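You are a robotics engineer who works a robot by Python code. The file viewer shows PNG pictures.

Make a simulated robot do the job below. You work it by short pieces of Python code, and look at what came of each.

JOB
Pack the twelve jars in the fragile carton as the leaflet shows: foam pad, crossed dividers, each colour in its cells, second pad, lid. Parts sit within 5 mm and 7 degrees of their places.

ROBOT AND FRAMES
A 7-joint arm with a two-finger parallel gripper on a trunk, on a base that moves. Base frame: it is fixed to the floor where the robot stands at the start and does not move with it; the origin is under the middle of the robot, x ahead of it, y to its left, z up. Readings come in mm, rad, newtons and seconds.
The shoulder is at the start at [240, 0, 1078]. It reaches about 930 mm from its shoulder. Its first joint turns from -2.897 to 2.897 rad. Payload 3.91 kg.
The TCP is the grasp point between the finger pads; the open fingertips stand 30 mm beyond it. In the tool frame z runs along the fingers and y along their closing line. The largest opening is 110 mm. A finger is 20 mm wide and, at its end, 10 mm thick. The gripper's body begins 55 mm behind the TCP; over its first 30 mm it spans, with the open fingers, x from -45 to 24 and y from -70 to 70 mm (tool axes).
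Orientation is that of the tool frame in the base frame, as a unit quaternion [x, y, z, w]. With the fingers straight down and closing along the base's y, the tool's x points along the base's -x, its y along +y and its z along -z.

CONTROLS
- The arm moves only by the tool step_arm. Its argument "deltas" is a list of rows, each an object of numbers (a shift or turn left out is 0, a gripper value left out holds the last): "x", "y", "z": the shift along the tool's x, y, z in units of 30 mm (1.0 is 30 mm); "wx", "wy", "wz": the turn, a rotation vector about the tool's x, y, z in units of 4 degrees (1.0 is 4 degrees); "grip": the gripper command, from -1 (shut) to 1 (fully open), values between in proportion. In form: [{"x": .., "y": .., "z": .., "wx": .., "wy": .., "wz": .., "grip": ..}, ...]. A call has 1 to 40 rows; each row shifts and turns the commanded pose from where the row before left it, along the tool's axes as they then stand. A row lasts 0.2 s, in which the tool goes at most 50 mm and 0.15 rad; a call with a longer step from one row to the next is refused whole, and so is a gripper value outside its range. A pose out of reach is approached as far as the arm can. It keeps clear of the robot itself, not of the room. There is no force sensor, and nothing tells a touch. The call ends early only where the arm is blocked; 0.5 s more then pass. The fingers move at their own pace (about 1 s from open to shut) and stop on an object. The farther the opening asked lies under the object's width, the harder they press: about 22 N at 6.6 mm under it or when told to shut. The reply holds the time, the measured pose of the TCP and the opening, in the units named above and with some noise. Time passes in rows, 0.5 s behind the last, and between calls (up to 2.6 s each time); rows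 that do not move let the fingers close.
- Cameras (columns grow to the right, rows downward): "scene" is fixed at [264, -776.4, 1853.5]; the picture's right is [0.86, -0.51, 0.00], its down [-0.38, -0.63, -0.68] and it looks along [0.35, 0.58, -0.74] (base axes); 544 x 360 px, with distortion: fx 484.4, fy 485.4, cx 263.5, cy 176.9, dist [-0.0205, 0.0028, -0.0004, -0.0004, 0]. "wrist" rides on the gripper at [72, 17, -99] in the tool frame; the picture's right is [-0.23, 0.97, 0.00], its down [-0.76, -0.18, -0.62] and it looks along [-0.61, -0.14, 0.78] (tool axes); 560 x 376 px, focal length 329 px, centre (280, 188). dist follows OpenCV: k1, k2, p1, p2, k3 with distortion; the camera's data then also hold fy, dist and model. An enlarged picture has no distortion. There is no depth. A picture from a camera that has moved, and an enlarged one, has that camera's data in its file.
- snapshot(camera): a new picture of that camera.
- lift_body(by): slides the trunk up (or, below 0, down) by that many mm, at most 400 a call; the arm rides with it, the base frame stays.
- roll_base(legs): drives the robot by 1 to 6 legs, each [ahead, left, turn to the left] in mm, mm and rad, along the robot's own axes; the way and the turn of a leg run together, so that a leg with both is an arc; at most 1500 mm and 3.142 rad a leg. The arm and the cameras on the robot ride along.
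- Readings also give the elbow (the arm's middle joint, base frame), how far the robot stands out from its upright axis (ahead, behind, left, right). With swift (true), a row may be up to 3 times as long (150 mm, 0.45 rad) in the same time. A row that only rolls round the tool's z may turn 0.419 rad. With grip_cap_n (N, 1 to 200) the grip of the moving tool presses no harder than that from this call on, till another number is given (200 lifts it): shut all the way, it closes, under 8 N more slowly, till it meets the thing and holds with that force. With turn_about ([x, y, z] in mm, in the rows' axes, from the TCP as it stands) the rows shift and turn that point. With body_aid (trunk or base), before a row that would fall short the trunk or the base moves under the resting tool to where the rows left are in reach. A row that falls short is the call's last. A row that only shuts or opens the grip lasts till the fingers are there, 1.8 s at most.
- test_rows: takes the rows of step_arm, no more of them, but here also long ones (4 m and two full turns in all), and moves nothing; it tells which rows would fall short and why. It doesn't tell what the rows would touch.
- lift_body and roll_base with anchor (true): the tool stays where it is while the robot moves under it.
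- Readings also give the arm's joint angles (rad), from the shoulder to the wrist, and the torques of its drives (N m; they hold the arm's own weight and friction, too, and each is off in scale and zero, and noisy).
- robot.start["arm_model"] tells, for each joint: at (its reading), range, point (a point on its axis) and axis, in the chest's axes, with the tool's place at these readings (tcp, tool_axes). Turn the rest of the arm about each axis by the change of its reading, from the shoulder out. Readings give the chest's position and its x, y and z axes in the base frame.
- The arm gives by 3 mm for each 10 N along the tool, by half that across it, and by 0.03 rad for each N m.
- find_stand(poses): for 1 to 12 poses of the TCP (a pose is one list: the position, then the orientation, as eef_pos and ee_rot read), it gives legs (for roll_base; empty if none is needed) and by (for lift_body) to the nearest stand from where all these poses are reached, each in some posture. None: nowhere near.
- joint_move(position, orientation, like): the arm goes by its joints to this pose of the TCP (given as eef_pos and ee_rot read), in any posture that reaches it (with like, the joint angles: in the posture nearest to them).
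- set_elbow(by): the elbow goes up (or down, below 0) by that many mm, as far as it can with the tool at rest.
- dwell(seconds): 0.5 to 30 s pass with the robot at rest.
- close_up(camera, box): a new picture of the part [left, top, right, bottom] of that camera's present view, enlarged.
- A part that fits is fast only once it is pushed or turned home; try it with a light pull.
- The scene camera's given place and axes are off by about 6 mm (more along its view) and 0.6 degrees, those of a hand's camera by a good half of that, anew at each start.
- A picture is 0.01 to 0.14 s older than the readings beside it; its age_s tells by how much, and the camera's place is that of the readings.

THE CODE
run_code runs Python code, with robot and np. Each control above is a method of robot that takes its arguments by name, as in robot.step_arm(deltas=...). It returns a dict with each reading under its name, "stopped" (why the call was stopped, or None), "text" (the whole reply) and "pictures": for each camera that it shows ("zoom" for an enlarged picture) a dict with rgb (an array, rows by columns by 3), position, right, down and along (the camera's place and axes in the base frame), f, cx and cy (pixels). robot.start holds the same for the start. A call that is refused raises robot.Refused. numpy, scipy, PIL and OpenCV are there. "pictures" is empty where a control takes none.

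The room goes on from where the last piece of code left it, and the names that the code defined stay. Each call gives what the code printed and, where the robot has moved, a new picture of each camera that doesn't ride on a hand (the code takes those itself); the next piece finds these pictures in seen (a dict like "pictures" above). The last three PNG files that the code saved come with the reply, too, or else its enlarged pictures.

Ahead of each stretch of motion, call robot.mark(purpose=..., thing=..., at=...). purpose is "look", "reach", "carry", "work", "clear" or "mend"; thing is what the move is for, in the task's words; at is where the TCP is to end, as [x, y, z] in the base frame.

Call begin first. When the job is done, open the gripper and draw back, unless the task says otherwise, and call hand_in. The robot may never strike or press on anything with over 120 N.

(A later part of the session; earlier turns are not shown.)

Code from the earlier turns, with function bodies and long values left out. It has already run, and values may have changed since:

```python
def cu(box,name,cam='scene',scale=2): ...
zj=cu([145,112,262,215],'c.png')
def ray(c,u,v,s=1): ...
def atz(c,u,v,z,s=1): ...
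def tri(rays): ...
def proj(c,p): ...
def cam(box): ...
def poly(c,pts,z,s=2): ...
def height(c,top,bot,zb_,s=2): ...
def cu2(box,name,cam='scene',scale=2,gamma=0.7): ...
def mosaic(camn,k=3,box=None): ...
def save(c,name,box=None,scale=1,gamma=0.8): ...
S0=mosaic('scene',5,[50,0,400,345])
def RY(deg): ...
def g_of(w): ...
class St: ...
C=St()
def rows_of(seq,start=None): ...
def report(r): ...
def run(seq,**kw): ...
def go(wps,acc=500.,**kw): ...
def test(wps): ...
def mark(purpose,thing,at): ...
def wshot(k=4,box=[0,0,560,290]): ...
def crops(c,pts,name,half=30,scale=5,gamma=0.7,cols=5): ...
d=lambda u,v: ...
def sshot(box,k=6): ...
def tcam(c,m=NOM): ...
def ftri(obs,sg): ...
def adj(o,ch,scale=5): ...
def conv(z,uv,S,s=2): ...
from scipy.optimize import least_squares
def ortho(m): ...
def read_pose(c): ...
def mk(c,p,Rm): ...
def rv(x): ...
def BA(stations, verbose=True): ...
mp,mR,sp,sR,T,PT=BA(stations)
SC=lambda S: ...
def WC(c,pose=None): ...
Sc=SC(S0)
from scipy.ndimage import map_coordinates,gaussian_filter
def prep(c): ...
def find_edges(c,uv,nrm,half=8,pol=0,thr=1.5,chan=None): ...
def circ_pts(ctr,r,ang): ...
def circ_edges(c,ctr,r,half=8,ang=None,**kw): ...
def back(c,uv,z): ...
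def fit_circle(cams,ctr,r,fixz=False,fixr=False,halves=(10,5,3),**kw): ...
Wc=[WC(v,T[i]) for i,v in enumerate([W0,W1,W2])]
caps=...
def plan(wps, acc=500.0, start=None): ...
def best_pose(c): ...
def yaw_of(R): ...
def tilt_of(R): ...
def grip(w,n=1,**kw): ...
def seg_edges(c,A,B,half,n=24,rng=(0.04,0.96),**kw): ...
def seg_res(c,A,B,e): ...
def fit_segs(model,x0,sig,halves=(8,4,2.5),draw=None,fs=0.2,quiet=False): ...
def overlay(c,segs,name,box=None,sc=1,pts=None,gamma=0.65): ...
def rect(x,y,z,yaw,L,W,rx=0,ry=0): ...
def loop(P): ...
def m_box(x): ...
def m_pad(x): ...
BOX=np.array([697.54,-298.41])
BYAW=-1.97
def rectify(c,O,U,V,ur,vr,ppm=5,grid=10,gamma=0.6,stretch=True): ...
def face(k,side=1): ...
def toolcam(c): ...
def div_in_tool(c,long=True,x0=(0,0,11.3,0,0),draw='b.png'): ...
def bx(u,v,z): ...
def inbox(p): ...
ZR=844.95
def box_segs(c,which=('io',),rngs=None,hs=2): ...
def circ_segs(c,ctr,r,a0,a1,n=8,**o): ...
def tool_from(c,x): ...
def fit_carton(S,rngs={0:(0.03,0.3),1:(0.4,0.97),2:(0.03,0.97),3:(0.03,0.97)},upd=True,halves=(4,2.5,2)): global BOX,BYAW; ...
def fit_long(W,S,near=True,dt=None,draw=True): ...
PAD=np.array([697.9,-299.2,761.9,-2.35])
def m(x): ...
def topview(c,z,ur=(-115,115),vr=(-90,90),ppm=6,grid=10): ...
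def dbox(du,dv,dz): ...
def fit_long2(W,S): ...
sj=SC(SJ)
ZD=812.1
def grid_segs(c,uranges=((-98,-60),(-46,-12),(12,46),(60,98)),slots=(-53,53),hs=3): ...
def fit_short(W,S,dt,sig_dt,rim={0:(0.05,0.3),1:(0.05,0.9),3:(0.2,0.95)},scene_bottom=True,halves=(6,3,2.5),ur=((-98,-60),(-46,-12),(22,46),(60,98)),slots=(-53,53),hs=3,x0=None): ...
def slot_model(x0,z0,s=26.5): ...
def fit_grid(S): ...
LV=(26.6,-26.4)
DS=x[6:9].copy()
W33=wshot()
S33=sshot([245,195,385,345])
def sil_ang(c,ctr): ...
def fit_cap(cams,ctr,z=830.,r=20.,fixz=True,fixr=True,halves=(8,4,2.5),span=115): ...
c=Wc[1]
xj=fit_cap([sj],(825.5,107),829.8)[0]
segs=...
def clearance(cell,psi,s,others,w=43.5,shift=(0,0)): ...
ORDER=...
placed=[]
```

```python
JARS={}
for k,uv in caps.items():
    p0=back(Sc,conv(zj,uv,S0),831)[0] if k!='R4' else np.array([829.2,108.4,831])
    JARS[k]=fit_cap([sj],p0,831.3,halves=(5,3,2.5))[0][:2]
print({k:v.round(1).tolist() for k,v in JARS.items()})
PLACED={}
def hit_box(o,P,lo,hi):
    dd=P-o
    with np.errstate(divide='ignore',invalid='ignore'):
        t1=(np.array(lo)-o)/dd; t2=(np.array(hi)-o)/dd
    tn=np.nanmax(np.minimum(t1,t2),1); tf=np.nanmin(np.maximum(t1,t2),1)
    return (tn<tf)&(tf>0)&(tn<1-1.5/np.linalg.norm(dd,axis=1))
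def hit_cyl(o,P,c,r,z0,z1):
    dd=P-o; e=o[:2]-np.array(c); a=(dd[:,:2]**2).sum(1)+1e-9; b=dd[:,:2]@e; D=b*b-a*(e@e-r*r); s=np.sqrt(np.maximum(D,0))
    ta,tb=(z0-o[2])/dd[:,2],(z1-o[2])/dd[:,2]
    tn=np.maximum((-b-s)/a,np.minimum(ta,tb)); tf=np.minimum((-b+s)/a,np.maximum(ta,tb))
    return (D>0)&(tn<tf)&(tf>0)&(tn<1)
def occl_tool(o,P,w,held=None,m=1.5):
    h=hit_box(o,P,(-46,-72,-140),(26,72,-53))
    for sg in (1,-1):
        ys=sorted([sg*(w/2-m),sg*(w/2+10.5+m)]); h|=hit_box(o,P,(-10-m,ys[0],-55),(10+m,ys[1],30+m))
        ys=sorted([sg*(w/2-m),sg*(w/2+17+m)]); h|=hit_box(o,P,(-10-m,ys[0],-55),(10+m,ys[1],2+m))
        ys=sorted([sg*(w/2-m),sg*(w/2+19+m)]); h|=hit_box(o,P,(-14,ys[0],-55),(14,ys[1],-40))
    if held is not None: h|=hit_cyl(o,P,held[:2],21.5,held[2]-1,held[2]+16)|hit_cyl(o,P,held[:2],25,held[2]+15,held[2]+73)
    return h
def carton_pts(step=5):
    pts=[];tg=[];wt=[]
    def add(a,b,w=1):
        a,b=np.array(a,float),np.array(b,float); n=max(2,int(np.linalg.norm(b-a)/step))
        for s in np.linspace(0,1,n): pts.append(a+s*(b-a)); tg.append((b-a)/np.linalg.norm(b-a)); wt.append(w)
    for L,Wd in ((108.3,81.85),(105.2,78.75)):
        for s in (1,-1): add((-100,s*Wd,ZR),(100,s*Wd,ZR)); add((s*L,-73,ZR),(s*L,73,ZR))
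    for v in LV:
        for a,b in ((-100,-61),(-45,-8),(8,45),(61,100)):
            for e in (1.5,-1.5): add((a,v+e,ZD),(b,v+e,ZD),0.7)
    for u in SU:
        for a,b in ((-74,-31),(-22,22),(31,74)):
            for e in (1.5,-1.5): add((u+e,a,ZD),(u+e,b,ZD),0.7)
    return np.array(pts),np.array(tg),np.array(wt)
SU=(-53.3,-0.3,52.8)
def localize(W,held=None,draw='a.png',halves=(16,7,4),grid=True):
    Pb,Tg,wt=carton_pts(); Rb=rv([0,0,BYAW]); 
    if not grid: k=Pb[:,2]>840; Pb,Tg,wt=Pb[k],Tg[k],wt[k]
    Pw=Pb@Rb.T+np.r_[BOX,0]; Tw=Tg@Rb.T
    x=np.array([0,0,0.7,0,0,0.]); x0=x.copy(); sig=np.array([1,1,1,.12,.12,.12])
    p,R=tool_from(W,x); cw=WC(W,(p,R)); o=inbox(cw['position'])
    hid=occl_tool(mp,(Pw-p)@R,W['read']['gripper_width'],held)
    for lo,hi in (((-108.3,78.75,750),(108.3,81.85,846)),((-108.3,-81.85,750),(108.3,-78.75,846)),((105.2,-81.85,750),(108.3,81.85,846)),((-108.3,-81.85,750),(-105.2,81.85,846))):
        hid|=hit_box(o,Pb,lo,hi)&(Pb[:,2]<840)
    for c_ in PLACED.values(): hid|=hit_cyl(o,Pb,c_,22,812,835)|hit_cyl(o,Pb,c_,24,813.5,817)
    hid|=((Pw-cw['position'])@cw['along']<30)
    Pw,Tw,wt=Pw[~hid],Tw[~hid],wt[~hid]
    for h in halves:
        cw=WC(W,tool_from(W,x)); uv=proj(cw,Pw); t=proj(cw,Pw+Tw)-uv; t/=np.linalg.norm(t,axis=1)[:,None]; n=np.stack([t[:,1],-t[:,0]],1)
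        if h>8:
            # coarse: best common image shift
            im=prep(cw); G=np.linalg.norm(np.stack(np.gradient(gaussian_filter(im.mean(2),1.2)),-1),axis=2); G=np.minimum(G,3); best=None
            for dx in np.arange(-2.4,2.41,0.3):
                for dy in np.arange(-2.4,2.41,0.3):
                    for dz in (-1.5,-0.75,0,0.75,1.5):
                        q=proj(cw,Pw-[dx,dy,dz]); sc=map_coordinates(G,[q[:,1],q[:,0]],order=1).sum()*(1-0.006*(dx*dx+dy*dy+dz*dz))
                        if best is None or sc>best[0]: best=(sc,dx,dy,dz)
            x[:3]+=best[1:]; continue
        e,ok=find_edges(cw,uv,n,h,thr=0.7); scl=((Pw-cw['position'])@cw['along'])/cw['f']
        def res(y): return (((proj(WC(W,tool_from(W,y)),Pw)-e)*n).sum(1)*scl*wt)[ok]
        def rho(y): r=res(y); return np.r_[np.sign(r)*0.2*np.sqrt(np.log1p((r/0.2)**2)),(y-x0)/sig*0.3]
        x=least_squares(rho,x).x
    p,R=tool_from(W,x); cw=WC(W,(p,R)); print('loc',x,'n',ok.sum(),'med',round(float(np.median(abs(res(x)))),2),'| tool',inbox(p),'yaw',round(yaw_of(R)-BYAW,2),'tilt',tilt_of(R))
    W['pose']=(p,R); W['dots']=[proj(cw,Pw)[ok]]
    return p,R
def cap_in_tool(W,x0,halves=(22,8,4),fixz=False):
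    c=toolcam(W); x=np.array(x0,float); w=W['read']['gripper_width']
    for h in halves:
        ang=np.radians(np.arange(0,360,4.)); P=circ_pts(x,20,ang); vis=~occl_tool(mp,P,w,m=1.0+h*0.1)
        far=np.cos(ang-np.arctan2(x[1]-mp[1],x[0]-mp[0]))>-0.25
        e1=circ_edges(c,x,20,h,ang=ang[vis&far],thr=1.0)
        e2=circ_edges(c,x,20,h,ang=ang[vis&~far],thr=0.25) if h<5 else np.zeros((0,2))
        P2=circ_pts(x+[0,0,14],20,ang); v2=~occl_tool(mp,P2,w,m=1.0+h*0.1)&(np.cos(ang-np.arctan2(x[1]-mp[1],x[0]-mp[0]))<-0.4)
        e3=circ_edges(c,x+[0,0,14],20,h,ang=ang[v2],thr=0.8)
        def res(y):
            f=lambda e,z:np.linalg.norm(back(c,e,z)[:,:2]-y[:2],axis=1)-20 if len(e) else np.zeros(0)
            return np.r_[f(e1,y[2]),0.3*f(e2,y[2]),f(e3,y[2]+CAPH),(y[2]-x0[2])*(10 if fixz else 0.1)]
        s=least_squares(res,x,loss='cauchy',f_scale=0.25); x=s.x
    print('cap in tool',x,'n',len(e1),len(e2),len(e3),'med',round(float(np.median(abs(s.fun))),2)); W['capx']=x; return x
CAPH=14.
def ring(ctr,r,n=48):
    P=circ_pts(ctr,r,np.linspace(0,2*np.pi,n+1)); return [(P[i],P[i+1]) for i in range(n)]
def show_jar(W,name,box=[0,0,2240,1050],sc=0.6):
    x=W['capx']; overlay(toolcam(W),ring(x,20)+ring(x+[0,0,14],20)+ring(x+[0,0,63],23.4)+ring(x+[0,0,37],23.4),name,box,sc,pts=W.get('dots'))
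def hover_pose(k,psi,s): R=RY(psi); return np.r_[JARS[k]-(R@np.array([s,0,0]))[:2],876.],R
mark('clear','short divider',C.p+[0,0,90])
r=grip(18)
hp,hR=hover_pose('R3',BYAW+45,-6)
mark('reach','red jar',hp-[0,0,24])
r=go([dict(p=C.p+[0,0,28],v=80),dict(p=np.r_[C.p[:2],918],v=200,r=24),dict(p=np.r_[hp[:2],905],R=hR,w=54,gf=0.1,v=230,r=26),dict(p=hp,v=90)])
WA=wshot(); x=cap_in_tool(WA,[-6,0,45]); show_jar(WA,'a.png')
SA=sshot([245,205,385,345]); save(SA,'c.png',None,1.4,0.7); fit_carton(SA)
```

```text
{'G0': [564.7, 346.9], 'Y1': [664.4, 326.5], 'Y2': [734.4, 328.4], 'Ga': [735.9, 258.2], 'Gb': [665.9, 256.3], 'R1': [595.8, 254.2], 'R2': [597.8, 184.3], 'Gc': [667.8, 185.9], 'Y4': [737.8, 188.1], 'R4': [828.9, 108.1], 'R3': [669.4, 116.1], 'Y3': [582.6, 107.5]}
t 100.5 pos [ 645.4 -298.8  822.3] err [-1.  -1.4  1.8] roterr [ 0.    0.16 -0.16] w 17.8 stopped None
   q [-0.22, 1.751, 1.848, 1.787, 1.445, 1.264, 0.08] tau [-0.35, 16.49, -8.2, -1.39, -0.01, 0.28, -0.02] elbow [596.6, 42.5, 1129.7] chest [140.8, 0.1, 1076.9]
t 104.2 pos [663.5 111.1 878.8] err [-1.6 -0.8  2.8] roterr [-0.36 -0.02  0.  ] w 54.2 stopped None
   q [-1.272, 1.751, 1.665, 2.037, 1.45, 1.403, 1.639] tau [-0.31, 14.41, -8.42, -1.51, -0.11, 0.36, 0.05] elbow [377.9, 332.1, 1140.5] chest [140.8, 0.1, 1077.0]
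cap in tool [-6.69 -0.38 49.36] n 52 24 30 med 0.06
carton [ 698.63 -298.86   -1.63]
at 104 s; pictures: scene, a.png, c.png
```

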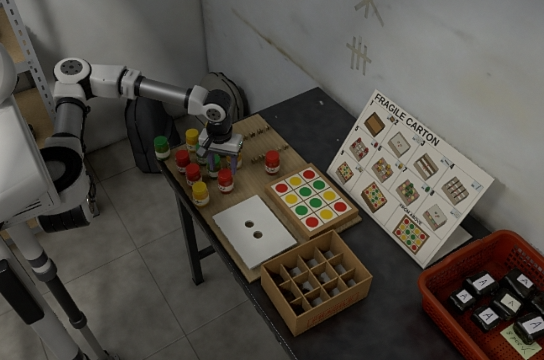

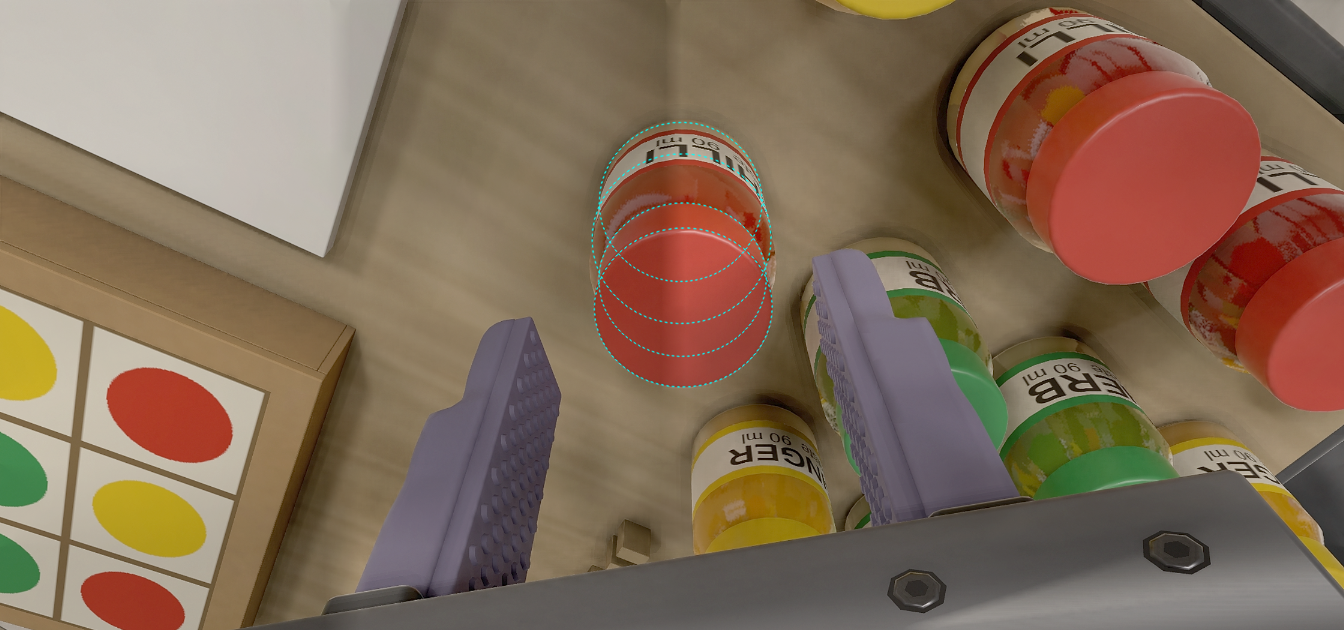

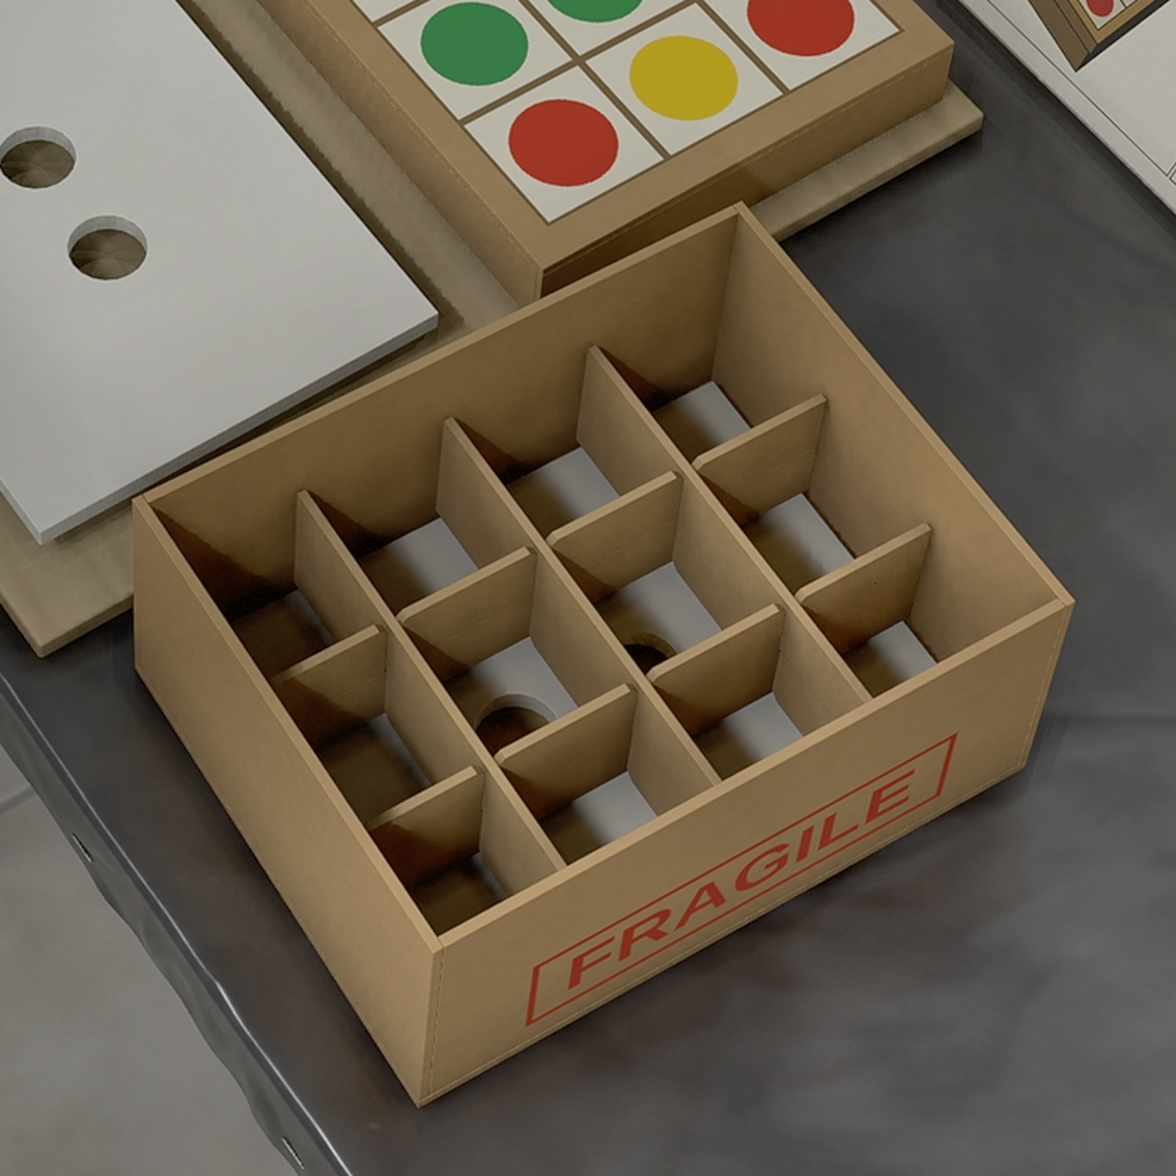

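```python
def fit_grid(S):
    cs=SC(S)
    def m(x):
        out=[]
        for v in x[3:5]:
            for a,b in ((-75,-60),(-46,-8),(8,46),(60,98)): out+=[(cs,bx(a,v+e,ZD),bx(b,v+e,ZD),dict(n=8,thr=0.5,pol=-np.sign(e)*1)) for e in(1.5,-1.5)]
        for u in x[:3]:
            for a,b in ((-50,-31),(-22,22),(31,74)): out+=[(cs,bx(u+e,a,ZD),bx(u+e,b,ZD),dict(n=8,thr=0.5)) for e in(1.5,-1.5)]
        return out
    return fit_segs(m,[*SU,*LV],[1]*5,halves=(2.5,2),quiet=True)
print(fit_grid(SA))
def take(W,s,depth=9.,w=0):
    x=W['capx']; tgt=C.p+C.R@(x-np.array([s,0,30-depth]))
    seq=plan([dict(p=tgt+[0,0,12],v=60,r=3),dict(p=tgt,v=45)],acc=250); seq+=[seq[-1],(seq[-1][0],seq[-1][1],w)]
    return run(seq)
r=take(WA,-6)
WB=wshot(); x=cap_in_tool(WB,[-6,0,21]); show_jar(WB,'a.png',[600,100,1700,1000],1.1)
```

```text
[-52.79  -0.08  52.95  26.36 -26.67]
t 106.6 pos [665.5 112.1 850.9] err [-0.3 -0.   3.3] roterr [-0.19  0.17  0.11] w 39.9 stopped None
   q [-1.255, 1.717, 1.723, 2.026, 1.503, 1.37, 1.63] tau [-1.37, 13.62, -7.96, -0.43, 0.01, 0.46, 0.02] elbow [387.8, 327.6, 1126.8] chest [140.8, 0.1, 1077.0]
cap in tool [-5.66  0.07 20.56] n 35 10 30 med 0.07
at 107 s; pictures: scene, a.png
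```

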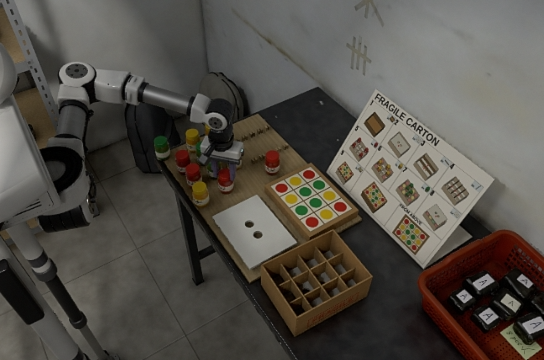

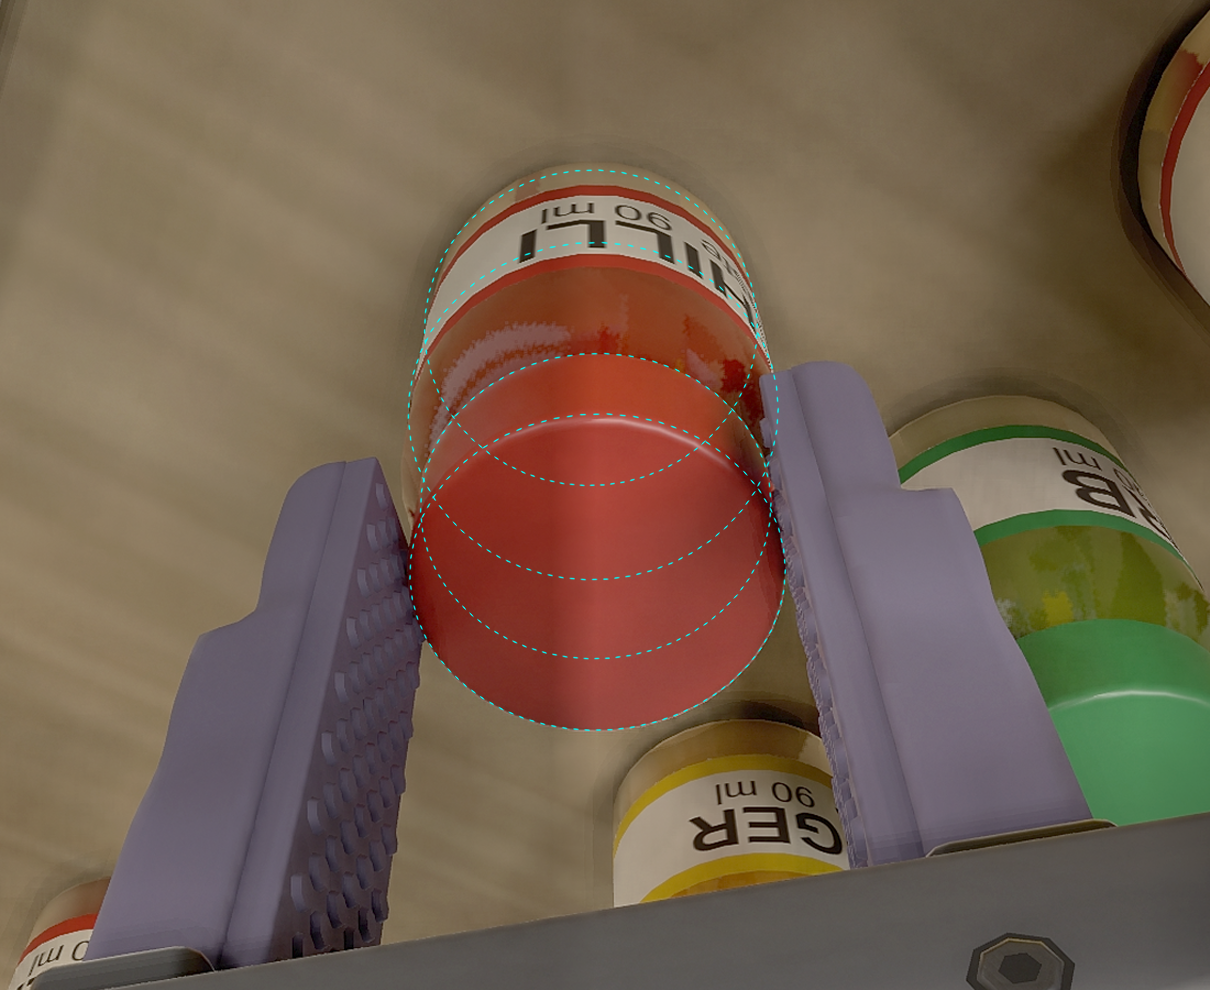

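```python
SU=(-52.9,-0.15,52.9); LV=(26.45,-26.55)
def tcp_for(uv,zbottom,psi,capx):
    R=RY(BYAW+psi); return bx(uv[0],uv[1],zbottom+72)-R@capx,R
def carry(cell,psi,capx,thing,zb=818.,bias=2.0):
    b=np.array([-np.sign(cell[0])*bias if abs(cell[0])>70 else 0,-np.sign(cell[1])*bias if abs(cell[1])>40 else 0])
    p,R=tcp_for(np.array(cell)+b,zb,psi,capx); p=p-[0,0,1.5]
    mark('carry',thing,tcp_for(cell,762,psi,capx)[0])
    return go([dict(p=C.p+[0,0,15],v=50),dict(p=np.r_[C.p[:2],972],v=170,r=32),dict(p=np.r_[p[:2],968],R=R,v=220,r=20),dict(p=p,v=60)],acc=400)
def jar_now(W,held):
    x=cap_in_tool(W,held,halves=(8,4)); p,R=localize(W,held=x)
    top=inbox(p+R@x); bot=inbox(p+R@(x+[0,0,72])); print('jar top',top,'bottom',bot); return x,top,bot
HX=x.copy()
r=carry((79.5,53),45,HX,'red jar')
WC_=wshot(); HX,top,bot=jar_now(WC_,HX); show_jar(WC_,'a.png',sc=0.7)
SA=sshot([245,175,385,345]); save(SA,'b.png',None,1.2,0.7)
```

```text
t 111.2 pos [ 771.6 -254.3  912.9] err [-1.9 -0.3  3.8] roterr [0.13 0.3  0.07] w 39.9 stopped None
   q [-0.258, 1.778, 1.712, 1.421, 1.339, 1.466, 1.248] tau [-1.11, 18.64, -8.38, -1.74, 0.08, 0.19, 0.06] elbow [589.2, 59.5, 1150.2] chest [141.0, 0.0, 1076.9]
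cap in tool [-5.51  0.04 20.15] n 36 17 31 med 0.05
loc [ 0.67 -0.58 -0.04 -0.03  0.01 -0.02] n 118 med 0.06 | tool [ 72.59  46.07 912.46] yaw 45.02 tilt [0.02 0.29]
jar top [ 76.35  50.   892.29] bottom [ 75.98  50.01 820.3 ]
at 111 s; pictures: scene, a.png, b.png
```

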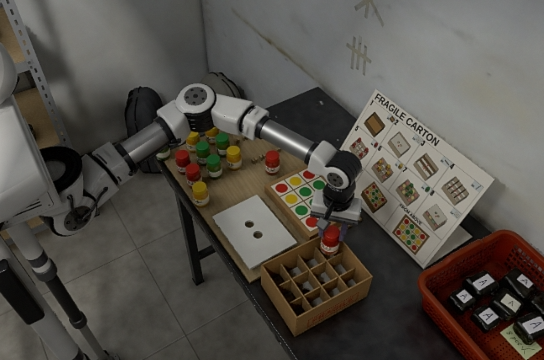

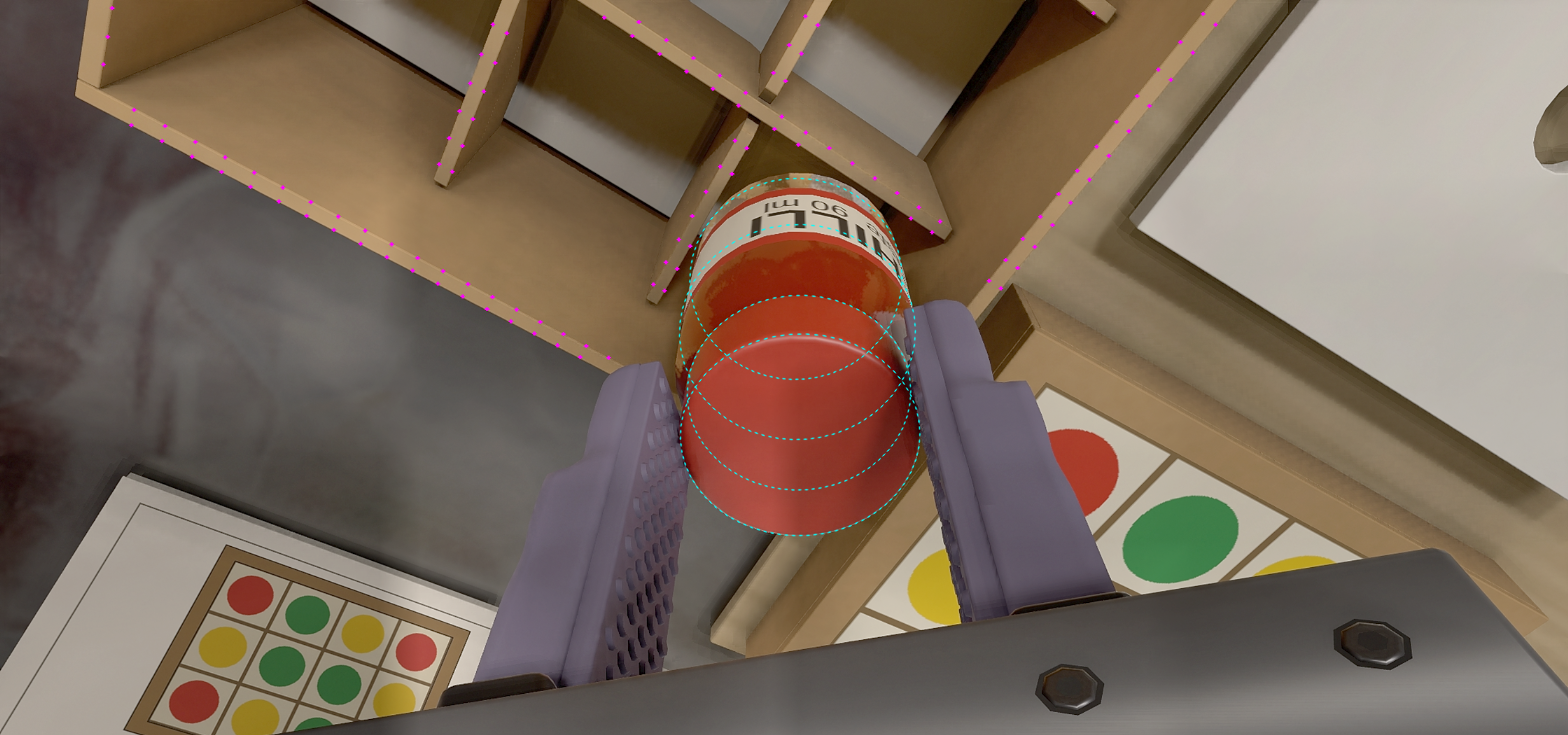

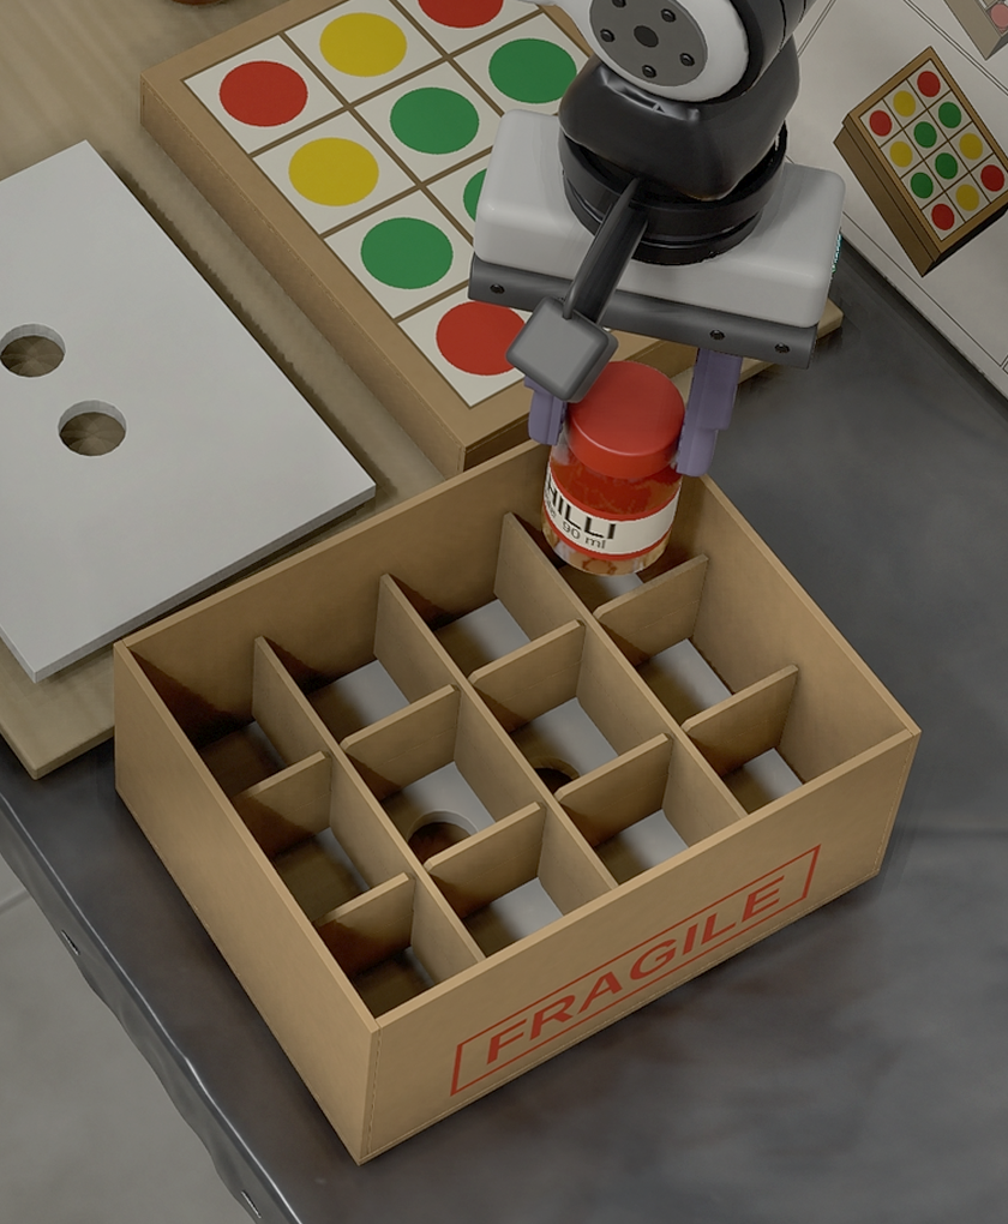

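```python
def finger_clear(p,R,w):
    out=[]
    for sg in (1,-1):
        for a in (-10,10):
            q=inbox(p+R@np.array([a,sg*(w/2+10.4),30])); out+=[105.2-abs(q[0]),78.75-abs(q[1])]
    cl=[]
    for k,o in PLACED.items():
        dd=R.T@(bx(o[0],o[1],p[2])-p)
        for sg in (1,-1): cl.append(np.hypot(max(abs(dd[0])-10,0),max(abs(sg*dd[1]-(w/2+5.2))-5.2,0))-20)
    return round(min(out),1),(round(min(cl),1) if cl else None)
sh=np.array([79.2,52.7])-bot[:2]
r=go([dict(p=C.p+dbox(*sh,-4.5),v=20,r=1.5),dict(p=C.p+dbox(*sh,-34.5),v=40)],acc=150)
WD=wshot(); HX,top,bot=jar_now(WD,HX); show_jar(WD,'a.png',sc=0.7); print(finger_clear(*WD['pose'],39.9))
```

```text
t 112.9 pos [ 775.5 -250.2  876.9] err [-1.3  1.2  2.3] roterr [0.13 0.3  0.07] w 39.9 stopped None
   q [-0.26, 1.733, 1.749, 1.422, 1.377, 1.422, 1.251] tau [-1.01, 18.98, -8.81, -1.45, 0.07, 0.2, -0.04] elbow [593.5, 56.7, 1129.8] chest [140.9, 0.1, 1076.9]
cap in tool [-5.63 -0.07 20.45] n 36 18 31 med 0.06
loc [ 0.12  0.2   1.33 -0.03  0.04 -0.07] n 124 med 0.06 | tool [ 75.57  50.4  878.33] yaw 45.02 tilt [-0.    0.32]
jar top [ 79.48  54.32 857.86] bottom [ 79.07  54.31 785.86]
(np.float64(-0.2), None)
at 113 s; pictures: scene, a.png
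```

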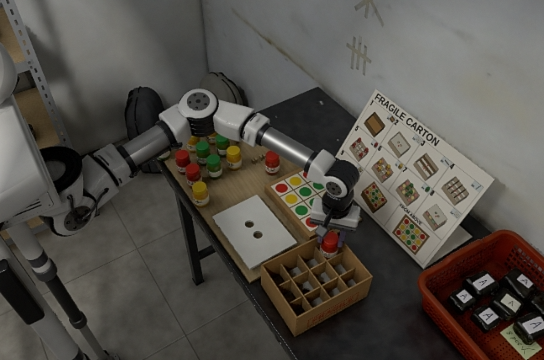

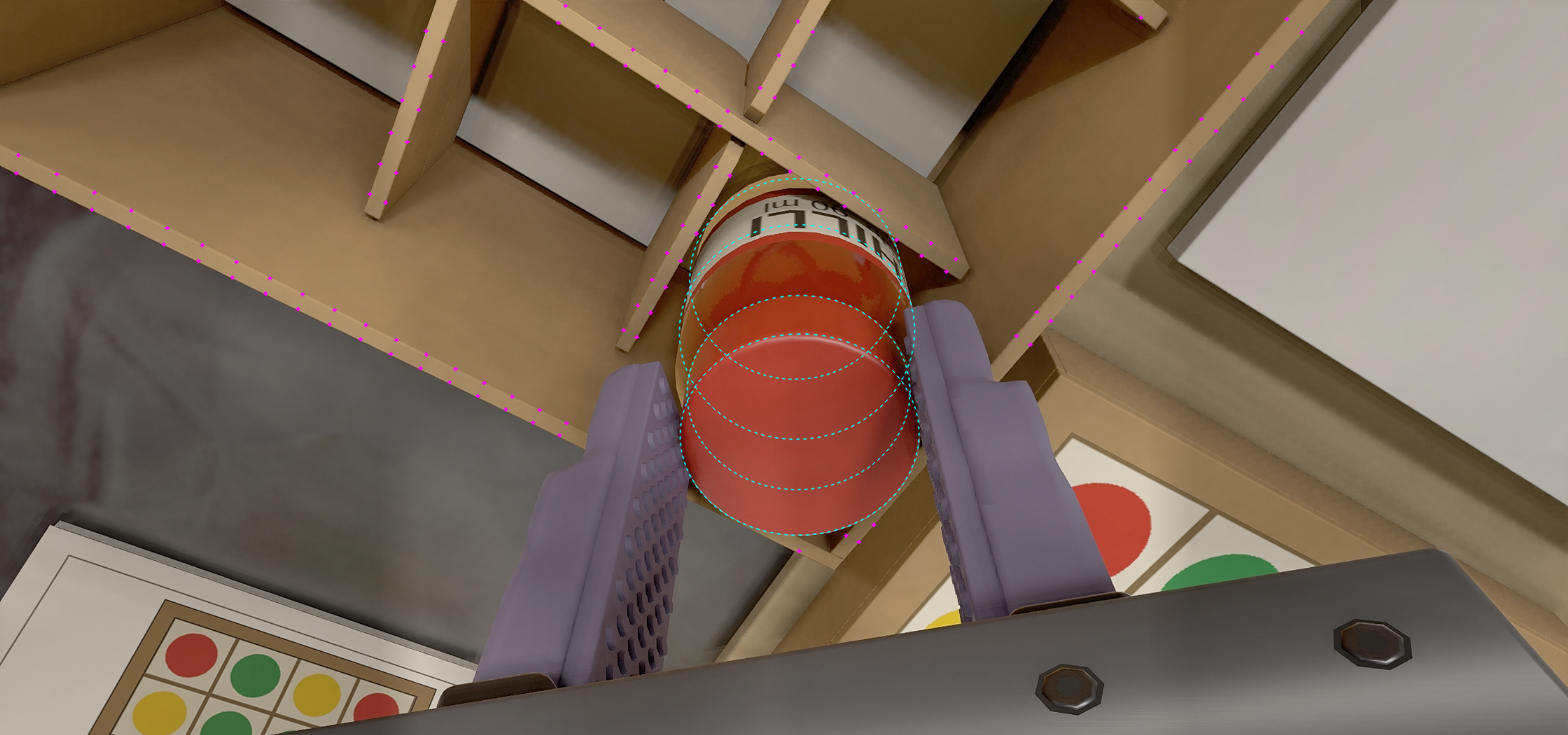

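```python
print(inbox(C.p))
r=go([dict(p=C.p+dbox(-0.35,-1.3,-0.8),v=8),dict(p=C.p+dbox(-0.35,-1.3,-8),v=15),dict(p=C.p+dbox(-0.35,-1.3,-24.3),v=22)],acc=120)
WD=wshot(); HX,top,bot=jar_now(WD,HX); show_jar(WD,'a.png',sc=0.7); print(finger_clear(*WD['pose'],39.9))
SA=sshot([245,175,385,345]); save(SA,'b.png',None,1.2,0.7); fit_carton(SA,rngs={0:(0.03,0.6),1:(0.6,0.97),2:(0.03,0.97),3:(0.03,0.97)})
```

```text
[ 76.76  49.64 874.56]
t 114.9 pos [ 775.2 -253.1  854.2] err [-1.2 -0.4  3.9] roterr [0.17 0.19 0.07] w 39.9 stopped None
   q [-0.25, 1.702, 1.775, 1.417, 1.405, 1.393, 1.244] tau [-0.02, 18.18, -8.0, -1.63, -0.06, 0.24, 0.0] elbow [594.0, 56.7, 1116.0] chest [140.7, 0.2, 1077.0]
cap in tool [-5.53  0.07 20.21] n 35 16 30 med 0.06
loc [-0.01  0.26  0.96 -0.06  0.02  0.02] n 119 med 0.05 | tool [ 75.17  47.7  854.19] yaw 45.04 tilt [0.03 0.2 ]
jar top [ 78.96  51.67 833.97] bottom [ 78.71  51.7  761.97]
(np.float64(1.6), None)
carton [ 698.62 -298.88   -1.64]
at 115 s; pictures: scene, a.png, b.png
```

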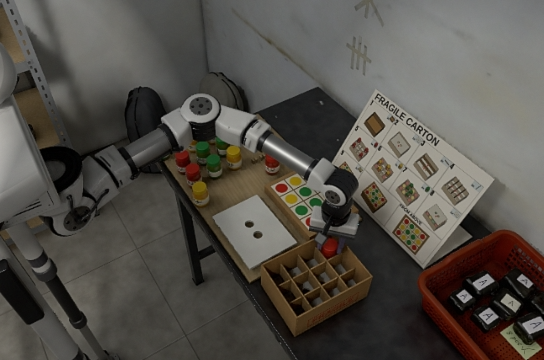

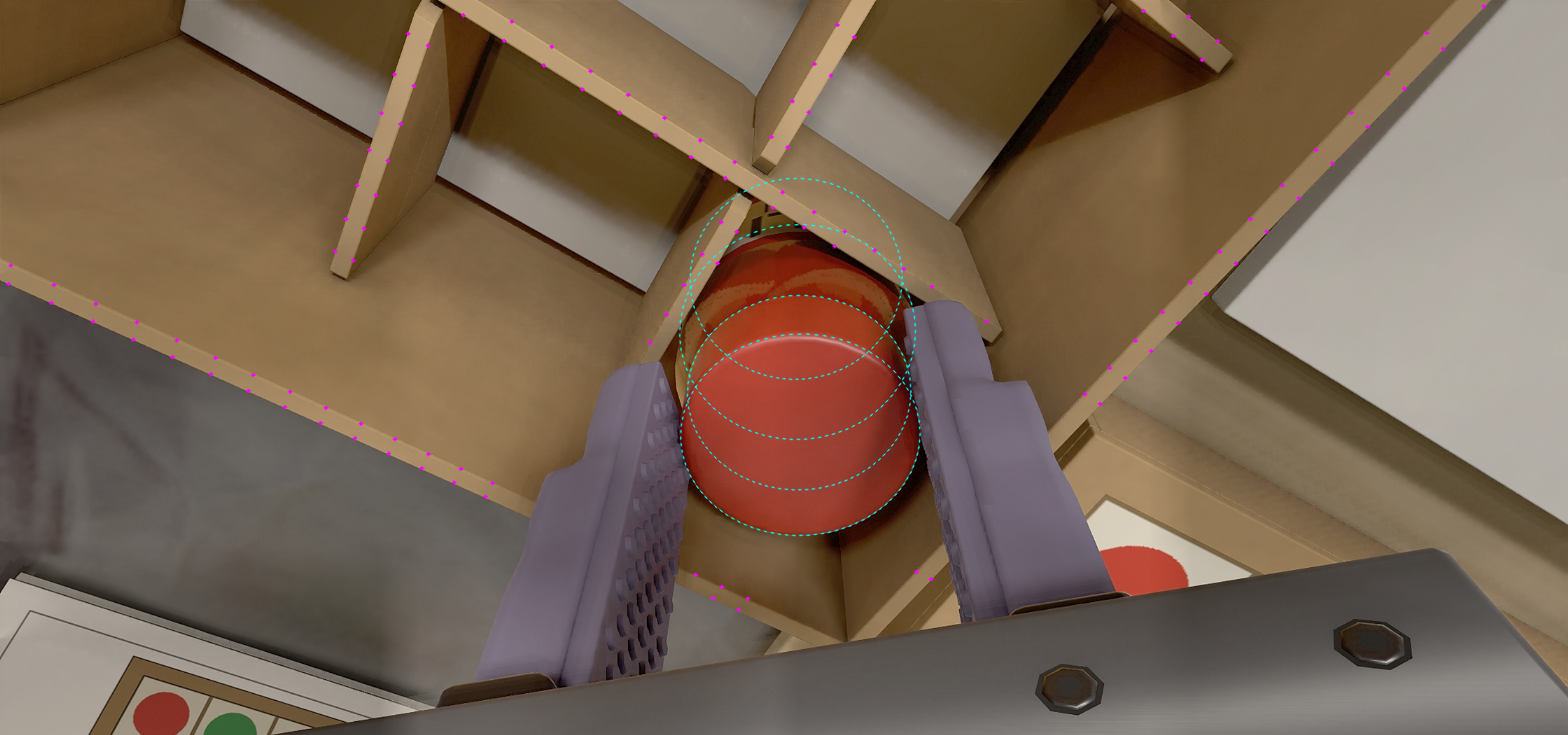

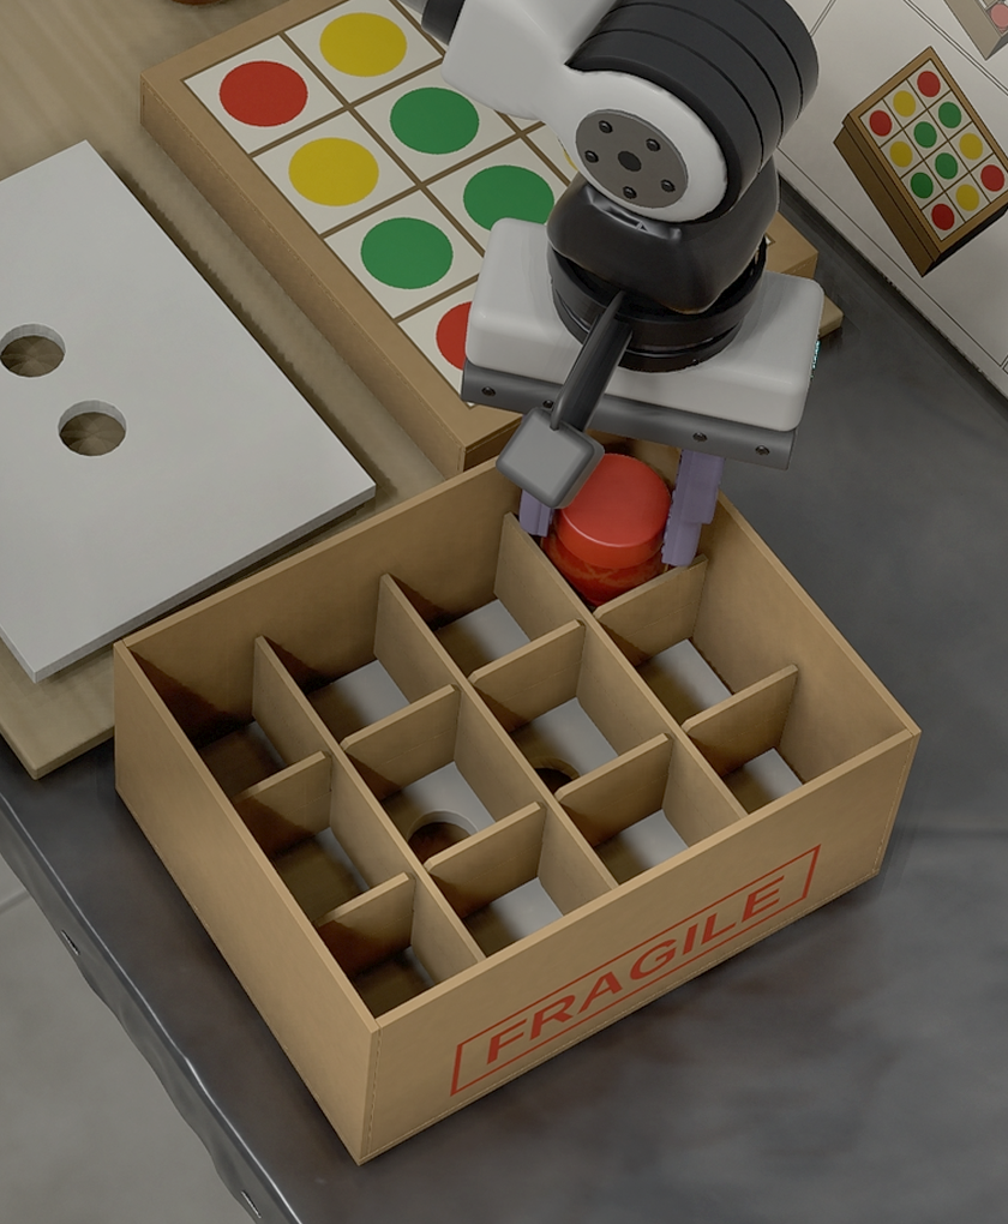

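```python
def scene_jars(keys):
    S=sshot([145,105,300,215]); c=SC(S); out={}
    for k in keys:
        x,med,n=fit_cap([c],JARS[k],831.3,halves=(4,3)); uv=proj(c,np.r_[JARS[k],831.3]); col=S['rgb'][int(uv[1])-4:int(uv[1])+5,int(uv[0])-4:int(uv[0])+5].reshape(-1,3).mean(0)
        out[k]=((x[:2]-JARS[k]).round(1).tolist(),med,col.round().tolist())
    print(out); return S
def leave(name,top,s,nxt,psi,s2,thing,wopen=43.6):
    PLACED[name]=top[:2].copy(); JARS.pop(name,None)
    mark('clear',thing[0],C.p+[0,0,60]); r=grip(wopen)
    away=C.R@np.array([-np.sign(s)*3.,0,0]) if abs(s)>2 else np.zeros(3)
    hp,hR=hover_pose(nxt,BYAW+psi,s2); hp=hp+[0.8,0.3,-3]
    mark('reach',thing[1],hp-[0,0,24]); p0=C.p.copy()
    r=go([dict(p=p0+away+[0,0,6],v=25,r=2),dict(p=p0+away+[0,0,26],v=60),dict(p=np.r_[(p0+away)[:2],915],v=180,r=26),dict(p=np.r_[hp[:2],905],R=hR,w=54,gf=0.1,v=230,r=26),dict(p=hp,v=90)],acc=450)
    W=wshot(); cap_in_tool(W,[s2,0,46]); show_jar(W,'a.png'); return W
def look_box(name='b.png'):
    S=sshot([245,205,385,345]); save(S,name,None,1.1,0.7); fit_carton(S); c=SC(S)
    for k in PLACED:
        x,med,n=fit_cap([c],bx(*PLACED[k],834)[:2],834,halves=(5,3)); q=inbox(x[:3]); print(k,q[:2],med,n,end=' | ')
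        if med<0.2 and np.linalg.norm(q[:2]-PLACED[k])<2.5: PLACED[k]=q[:2]
    print(); return S
scene_jars(['R1','R2','R4'])
WA=leave('R3',top,-6,'R2',45,6,('red jar','red jar')); SA=look_box()
```

```text
{'R1': ([0.1, 0.1], 0.05, [106.0, 24.0, 15.0]), 'R2': ([-0.0, -0.0], 0.12, [114.0, 27.0, 18.0]), 'R4': ([2.1, 2.4], 0.14, [62.0, 60.0, 55.0])}
t 115.6 pos [ 774.5 -253.6  852.1] err [-1.9 -0.9  1.8] roterr [0.17 0.19 0.07] w 43.9 stopped None
   q [-0.25, 1.7, 1.777, 1.417, 1.407, 1.391, 1.244] tau [-0.55, 18.29, -8.29, -1.69, -0.02, 0.27, 0.05] elbow [595.6, 55.2, 1116.4] chest [140.8, 0.1, 1076.9]
t 119.6 pos [601.9 189.2 874.7] err [-1.1  0.4  1.7] roterr [-0.08  0.21 -0.18] w 53.8 stopped None
   q [-1.539, 1.787, 1.686, 2.136, 1.443, 1.363, 1.817] tau [-0.72, 13.0, -7.69, -1.4, 0.06, 0.21, -0.03] elbow [287.6, 350.3, 1149.7] chest [140.9, 0.1, 1077.1]
cap in tool [ 6.66 -0.93 45.09] n 51 20 34 med 0.08
carton [ 699.18 -298.91   -1.81]
R3 [78.21 51.99] 0.07 [50] |
at 120 s; pictures: scene, a.png, b.png
```

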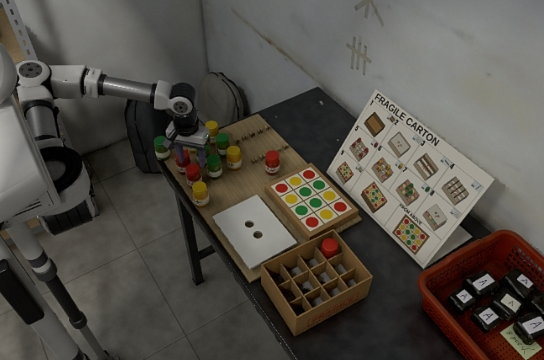

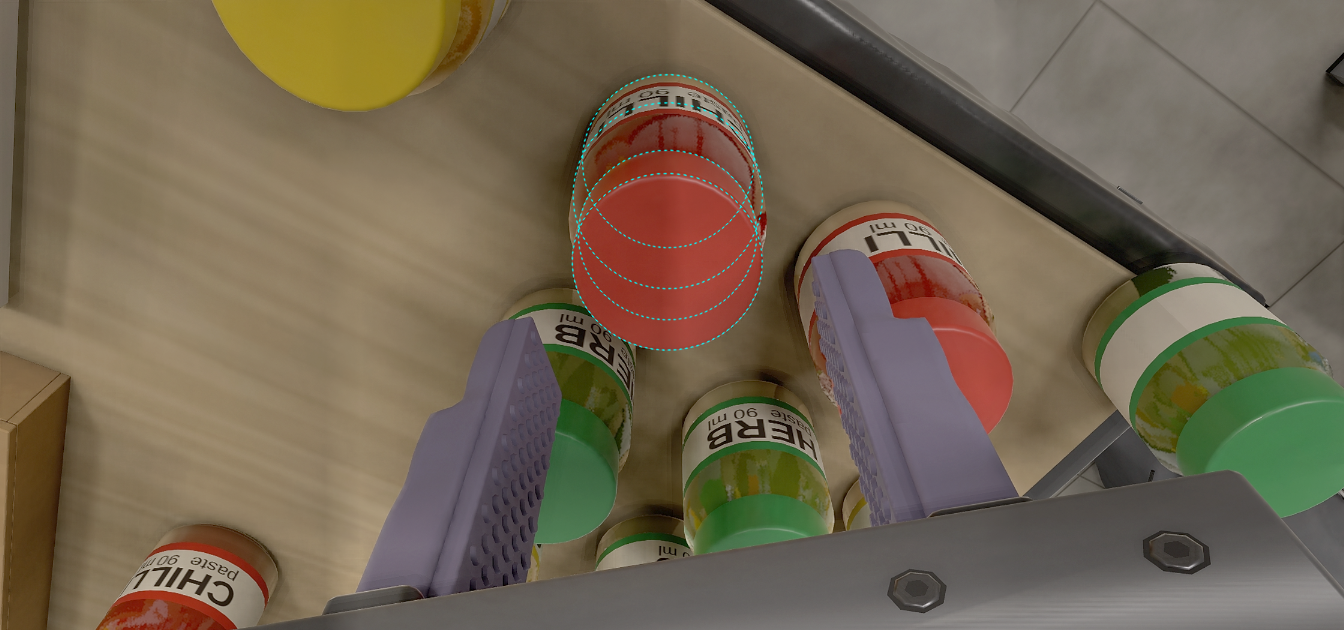

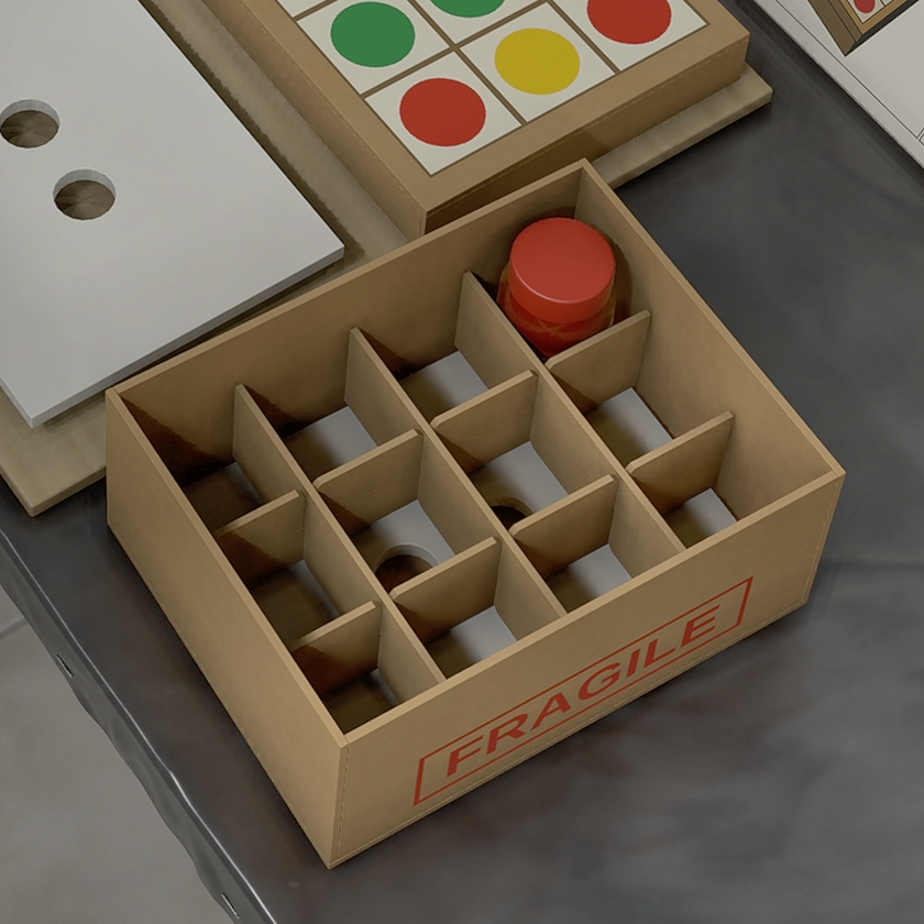

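```python
def fetch(W,s,cell,psi,thing,depth=9.,bias=2.0):
    r=take(W,s,depth)
    Wb=wshot(box=[150,20,420,260]); x=cap_in_tool(Wb,[s,0,30-depth],halves=(16,8,4))
    if not(38<r['gripper_width']<41.5) or abs(x[0])>7.6: show_jar(Wb,'a.png',[0,0,1080,960],1); raise Exception('check the grip')
    carry(cell,psi,x,thing,bias=bias)
    W=wshot(); hx,top,bot=jar_now(W,x); show_jar(W,'a.png',sc=0.6); print('err',inbox(W['pose'][0])-inbox(C.p)); return W,hx,top,bot
def lower(W,hx,bot,aim,to_tip=848.):
    p,R=W['pose']; err=inbox(p)-inbox(C.p); top=inbox(p+R@hx); sh=np.array(aim)-(bot[:2]+top[:2])/2
    e=np.array([0.5*err[0]+0.5*-1.0,0.5 if sh[1]>0.8 else (0.5*err[1]-0.3)]); sh=sh+err[:2]-e; dz=to_tip+30-p[2]
    print('shift',sh)
    go([dict(p=C.p+dbox(*sh,-3.5),v=20,r=1.2),dict(p=C.p+dbox(*sh,dz),v=40)],acc=150)
    W=wshot(); hx,top,bot=jar_now(W,hx); show_jar(W,'a.png',sc=0.6); print('err',inbox(W['pose'][0])-inbox(C.p),'clear',finger_clear(*W['pose'],39.9)); return W,hx,top,bot
def seat(W,hx,bot,sh=(0,0)):
    dz=761.5-bot[2]; big=np.linalg.norm(sh)>0.05
    go(([dict(p=C.p+dbox(*sh,-0.8),v=8)] if big else [])+[dict(p=C.p+dbox(*sh,-8),v=18),dict(p=C.p+dbox(*sh,dz),v=24)],acc=120)
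    W=wshot(); hx,top,bot=jar_now(W,hx); show_jar(W,'a.png',sc=0.6); print('err',inbox(W['pose'][0])-inbox(C.p),'clear',finger_clear(*W['pose'],39.9)); return W,hx,top,bot
WA,HX,top,bot=fetch(WA,6,(-79.5,-53),45,'red jar')
```

```text
t 121.4 pos [600.9 187.8 851.1] err [-2.2  0.2  2.2] roterr [-0.04  0.11 -0.18] w 39.8 stopped None
   q [-1.525, 1.758, 1.738, 2.136, 1.497, 1.332, 1.801] tau [-0.62, 13.13, -7.84, -0.73, -0.02, 0.25, -0.02] elbow [291.8, 352.3, 1137.9] chest [140.8, 0.1, 1077.1]
cap in tool [ 6.17 -0.08 20.79] n 37 14 33 med 0.07
t 126.6 pos [ 622.7 -341.9  912.3] err [-1.9  1.3  3. ] roterr [-0.04  0.11 -0.02] w 39.8 stopped None
   q [-0.143, 1.808, 1.674, 1.749, 1.351, 1.431, 0.81] tau [-1.13, 16.34, -9.07, -1.67, 0.05, 0.19, 0.01] elbow [591.6, 13.4, 1160.4] chest [140.3, -0.6, 1078.8]
cap in tool [ 6.26  0.07 20.38] n 38 16 33 med 0.06
loc [0.22 0.01 0.87 0.02 0.01 0.07] n 181 med 0.13 | tool [-73.94 -46.11 912.29] yaw 45.04 tilt [0.03 0.16]
jar top [-78.47 -50.48 891.92] bottom [-78.67 -50.45 819.92]
err [-0.75  0.47  3.  ]
at 127 s; pictures: scene, a.png
```

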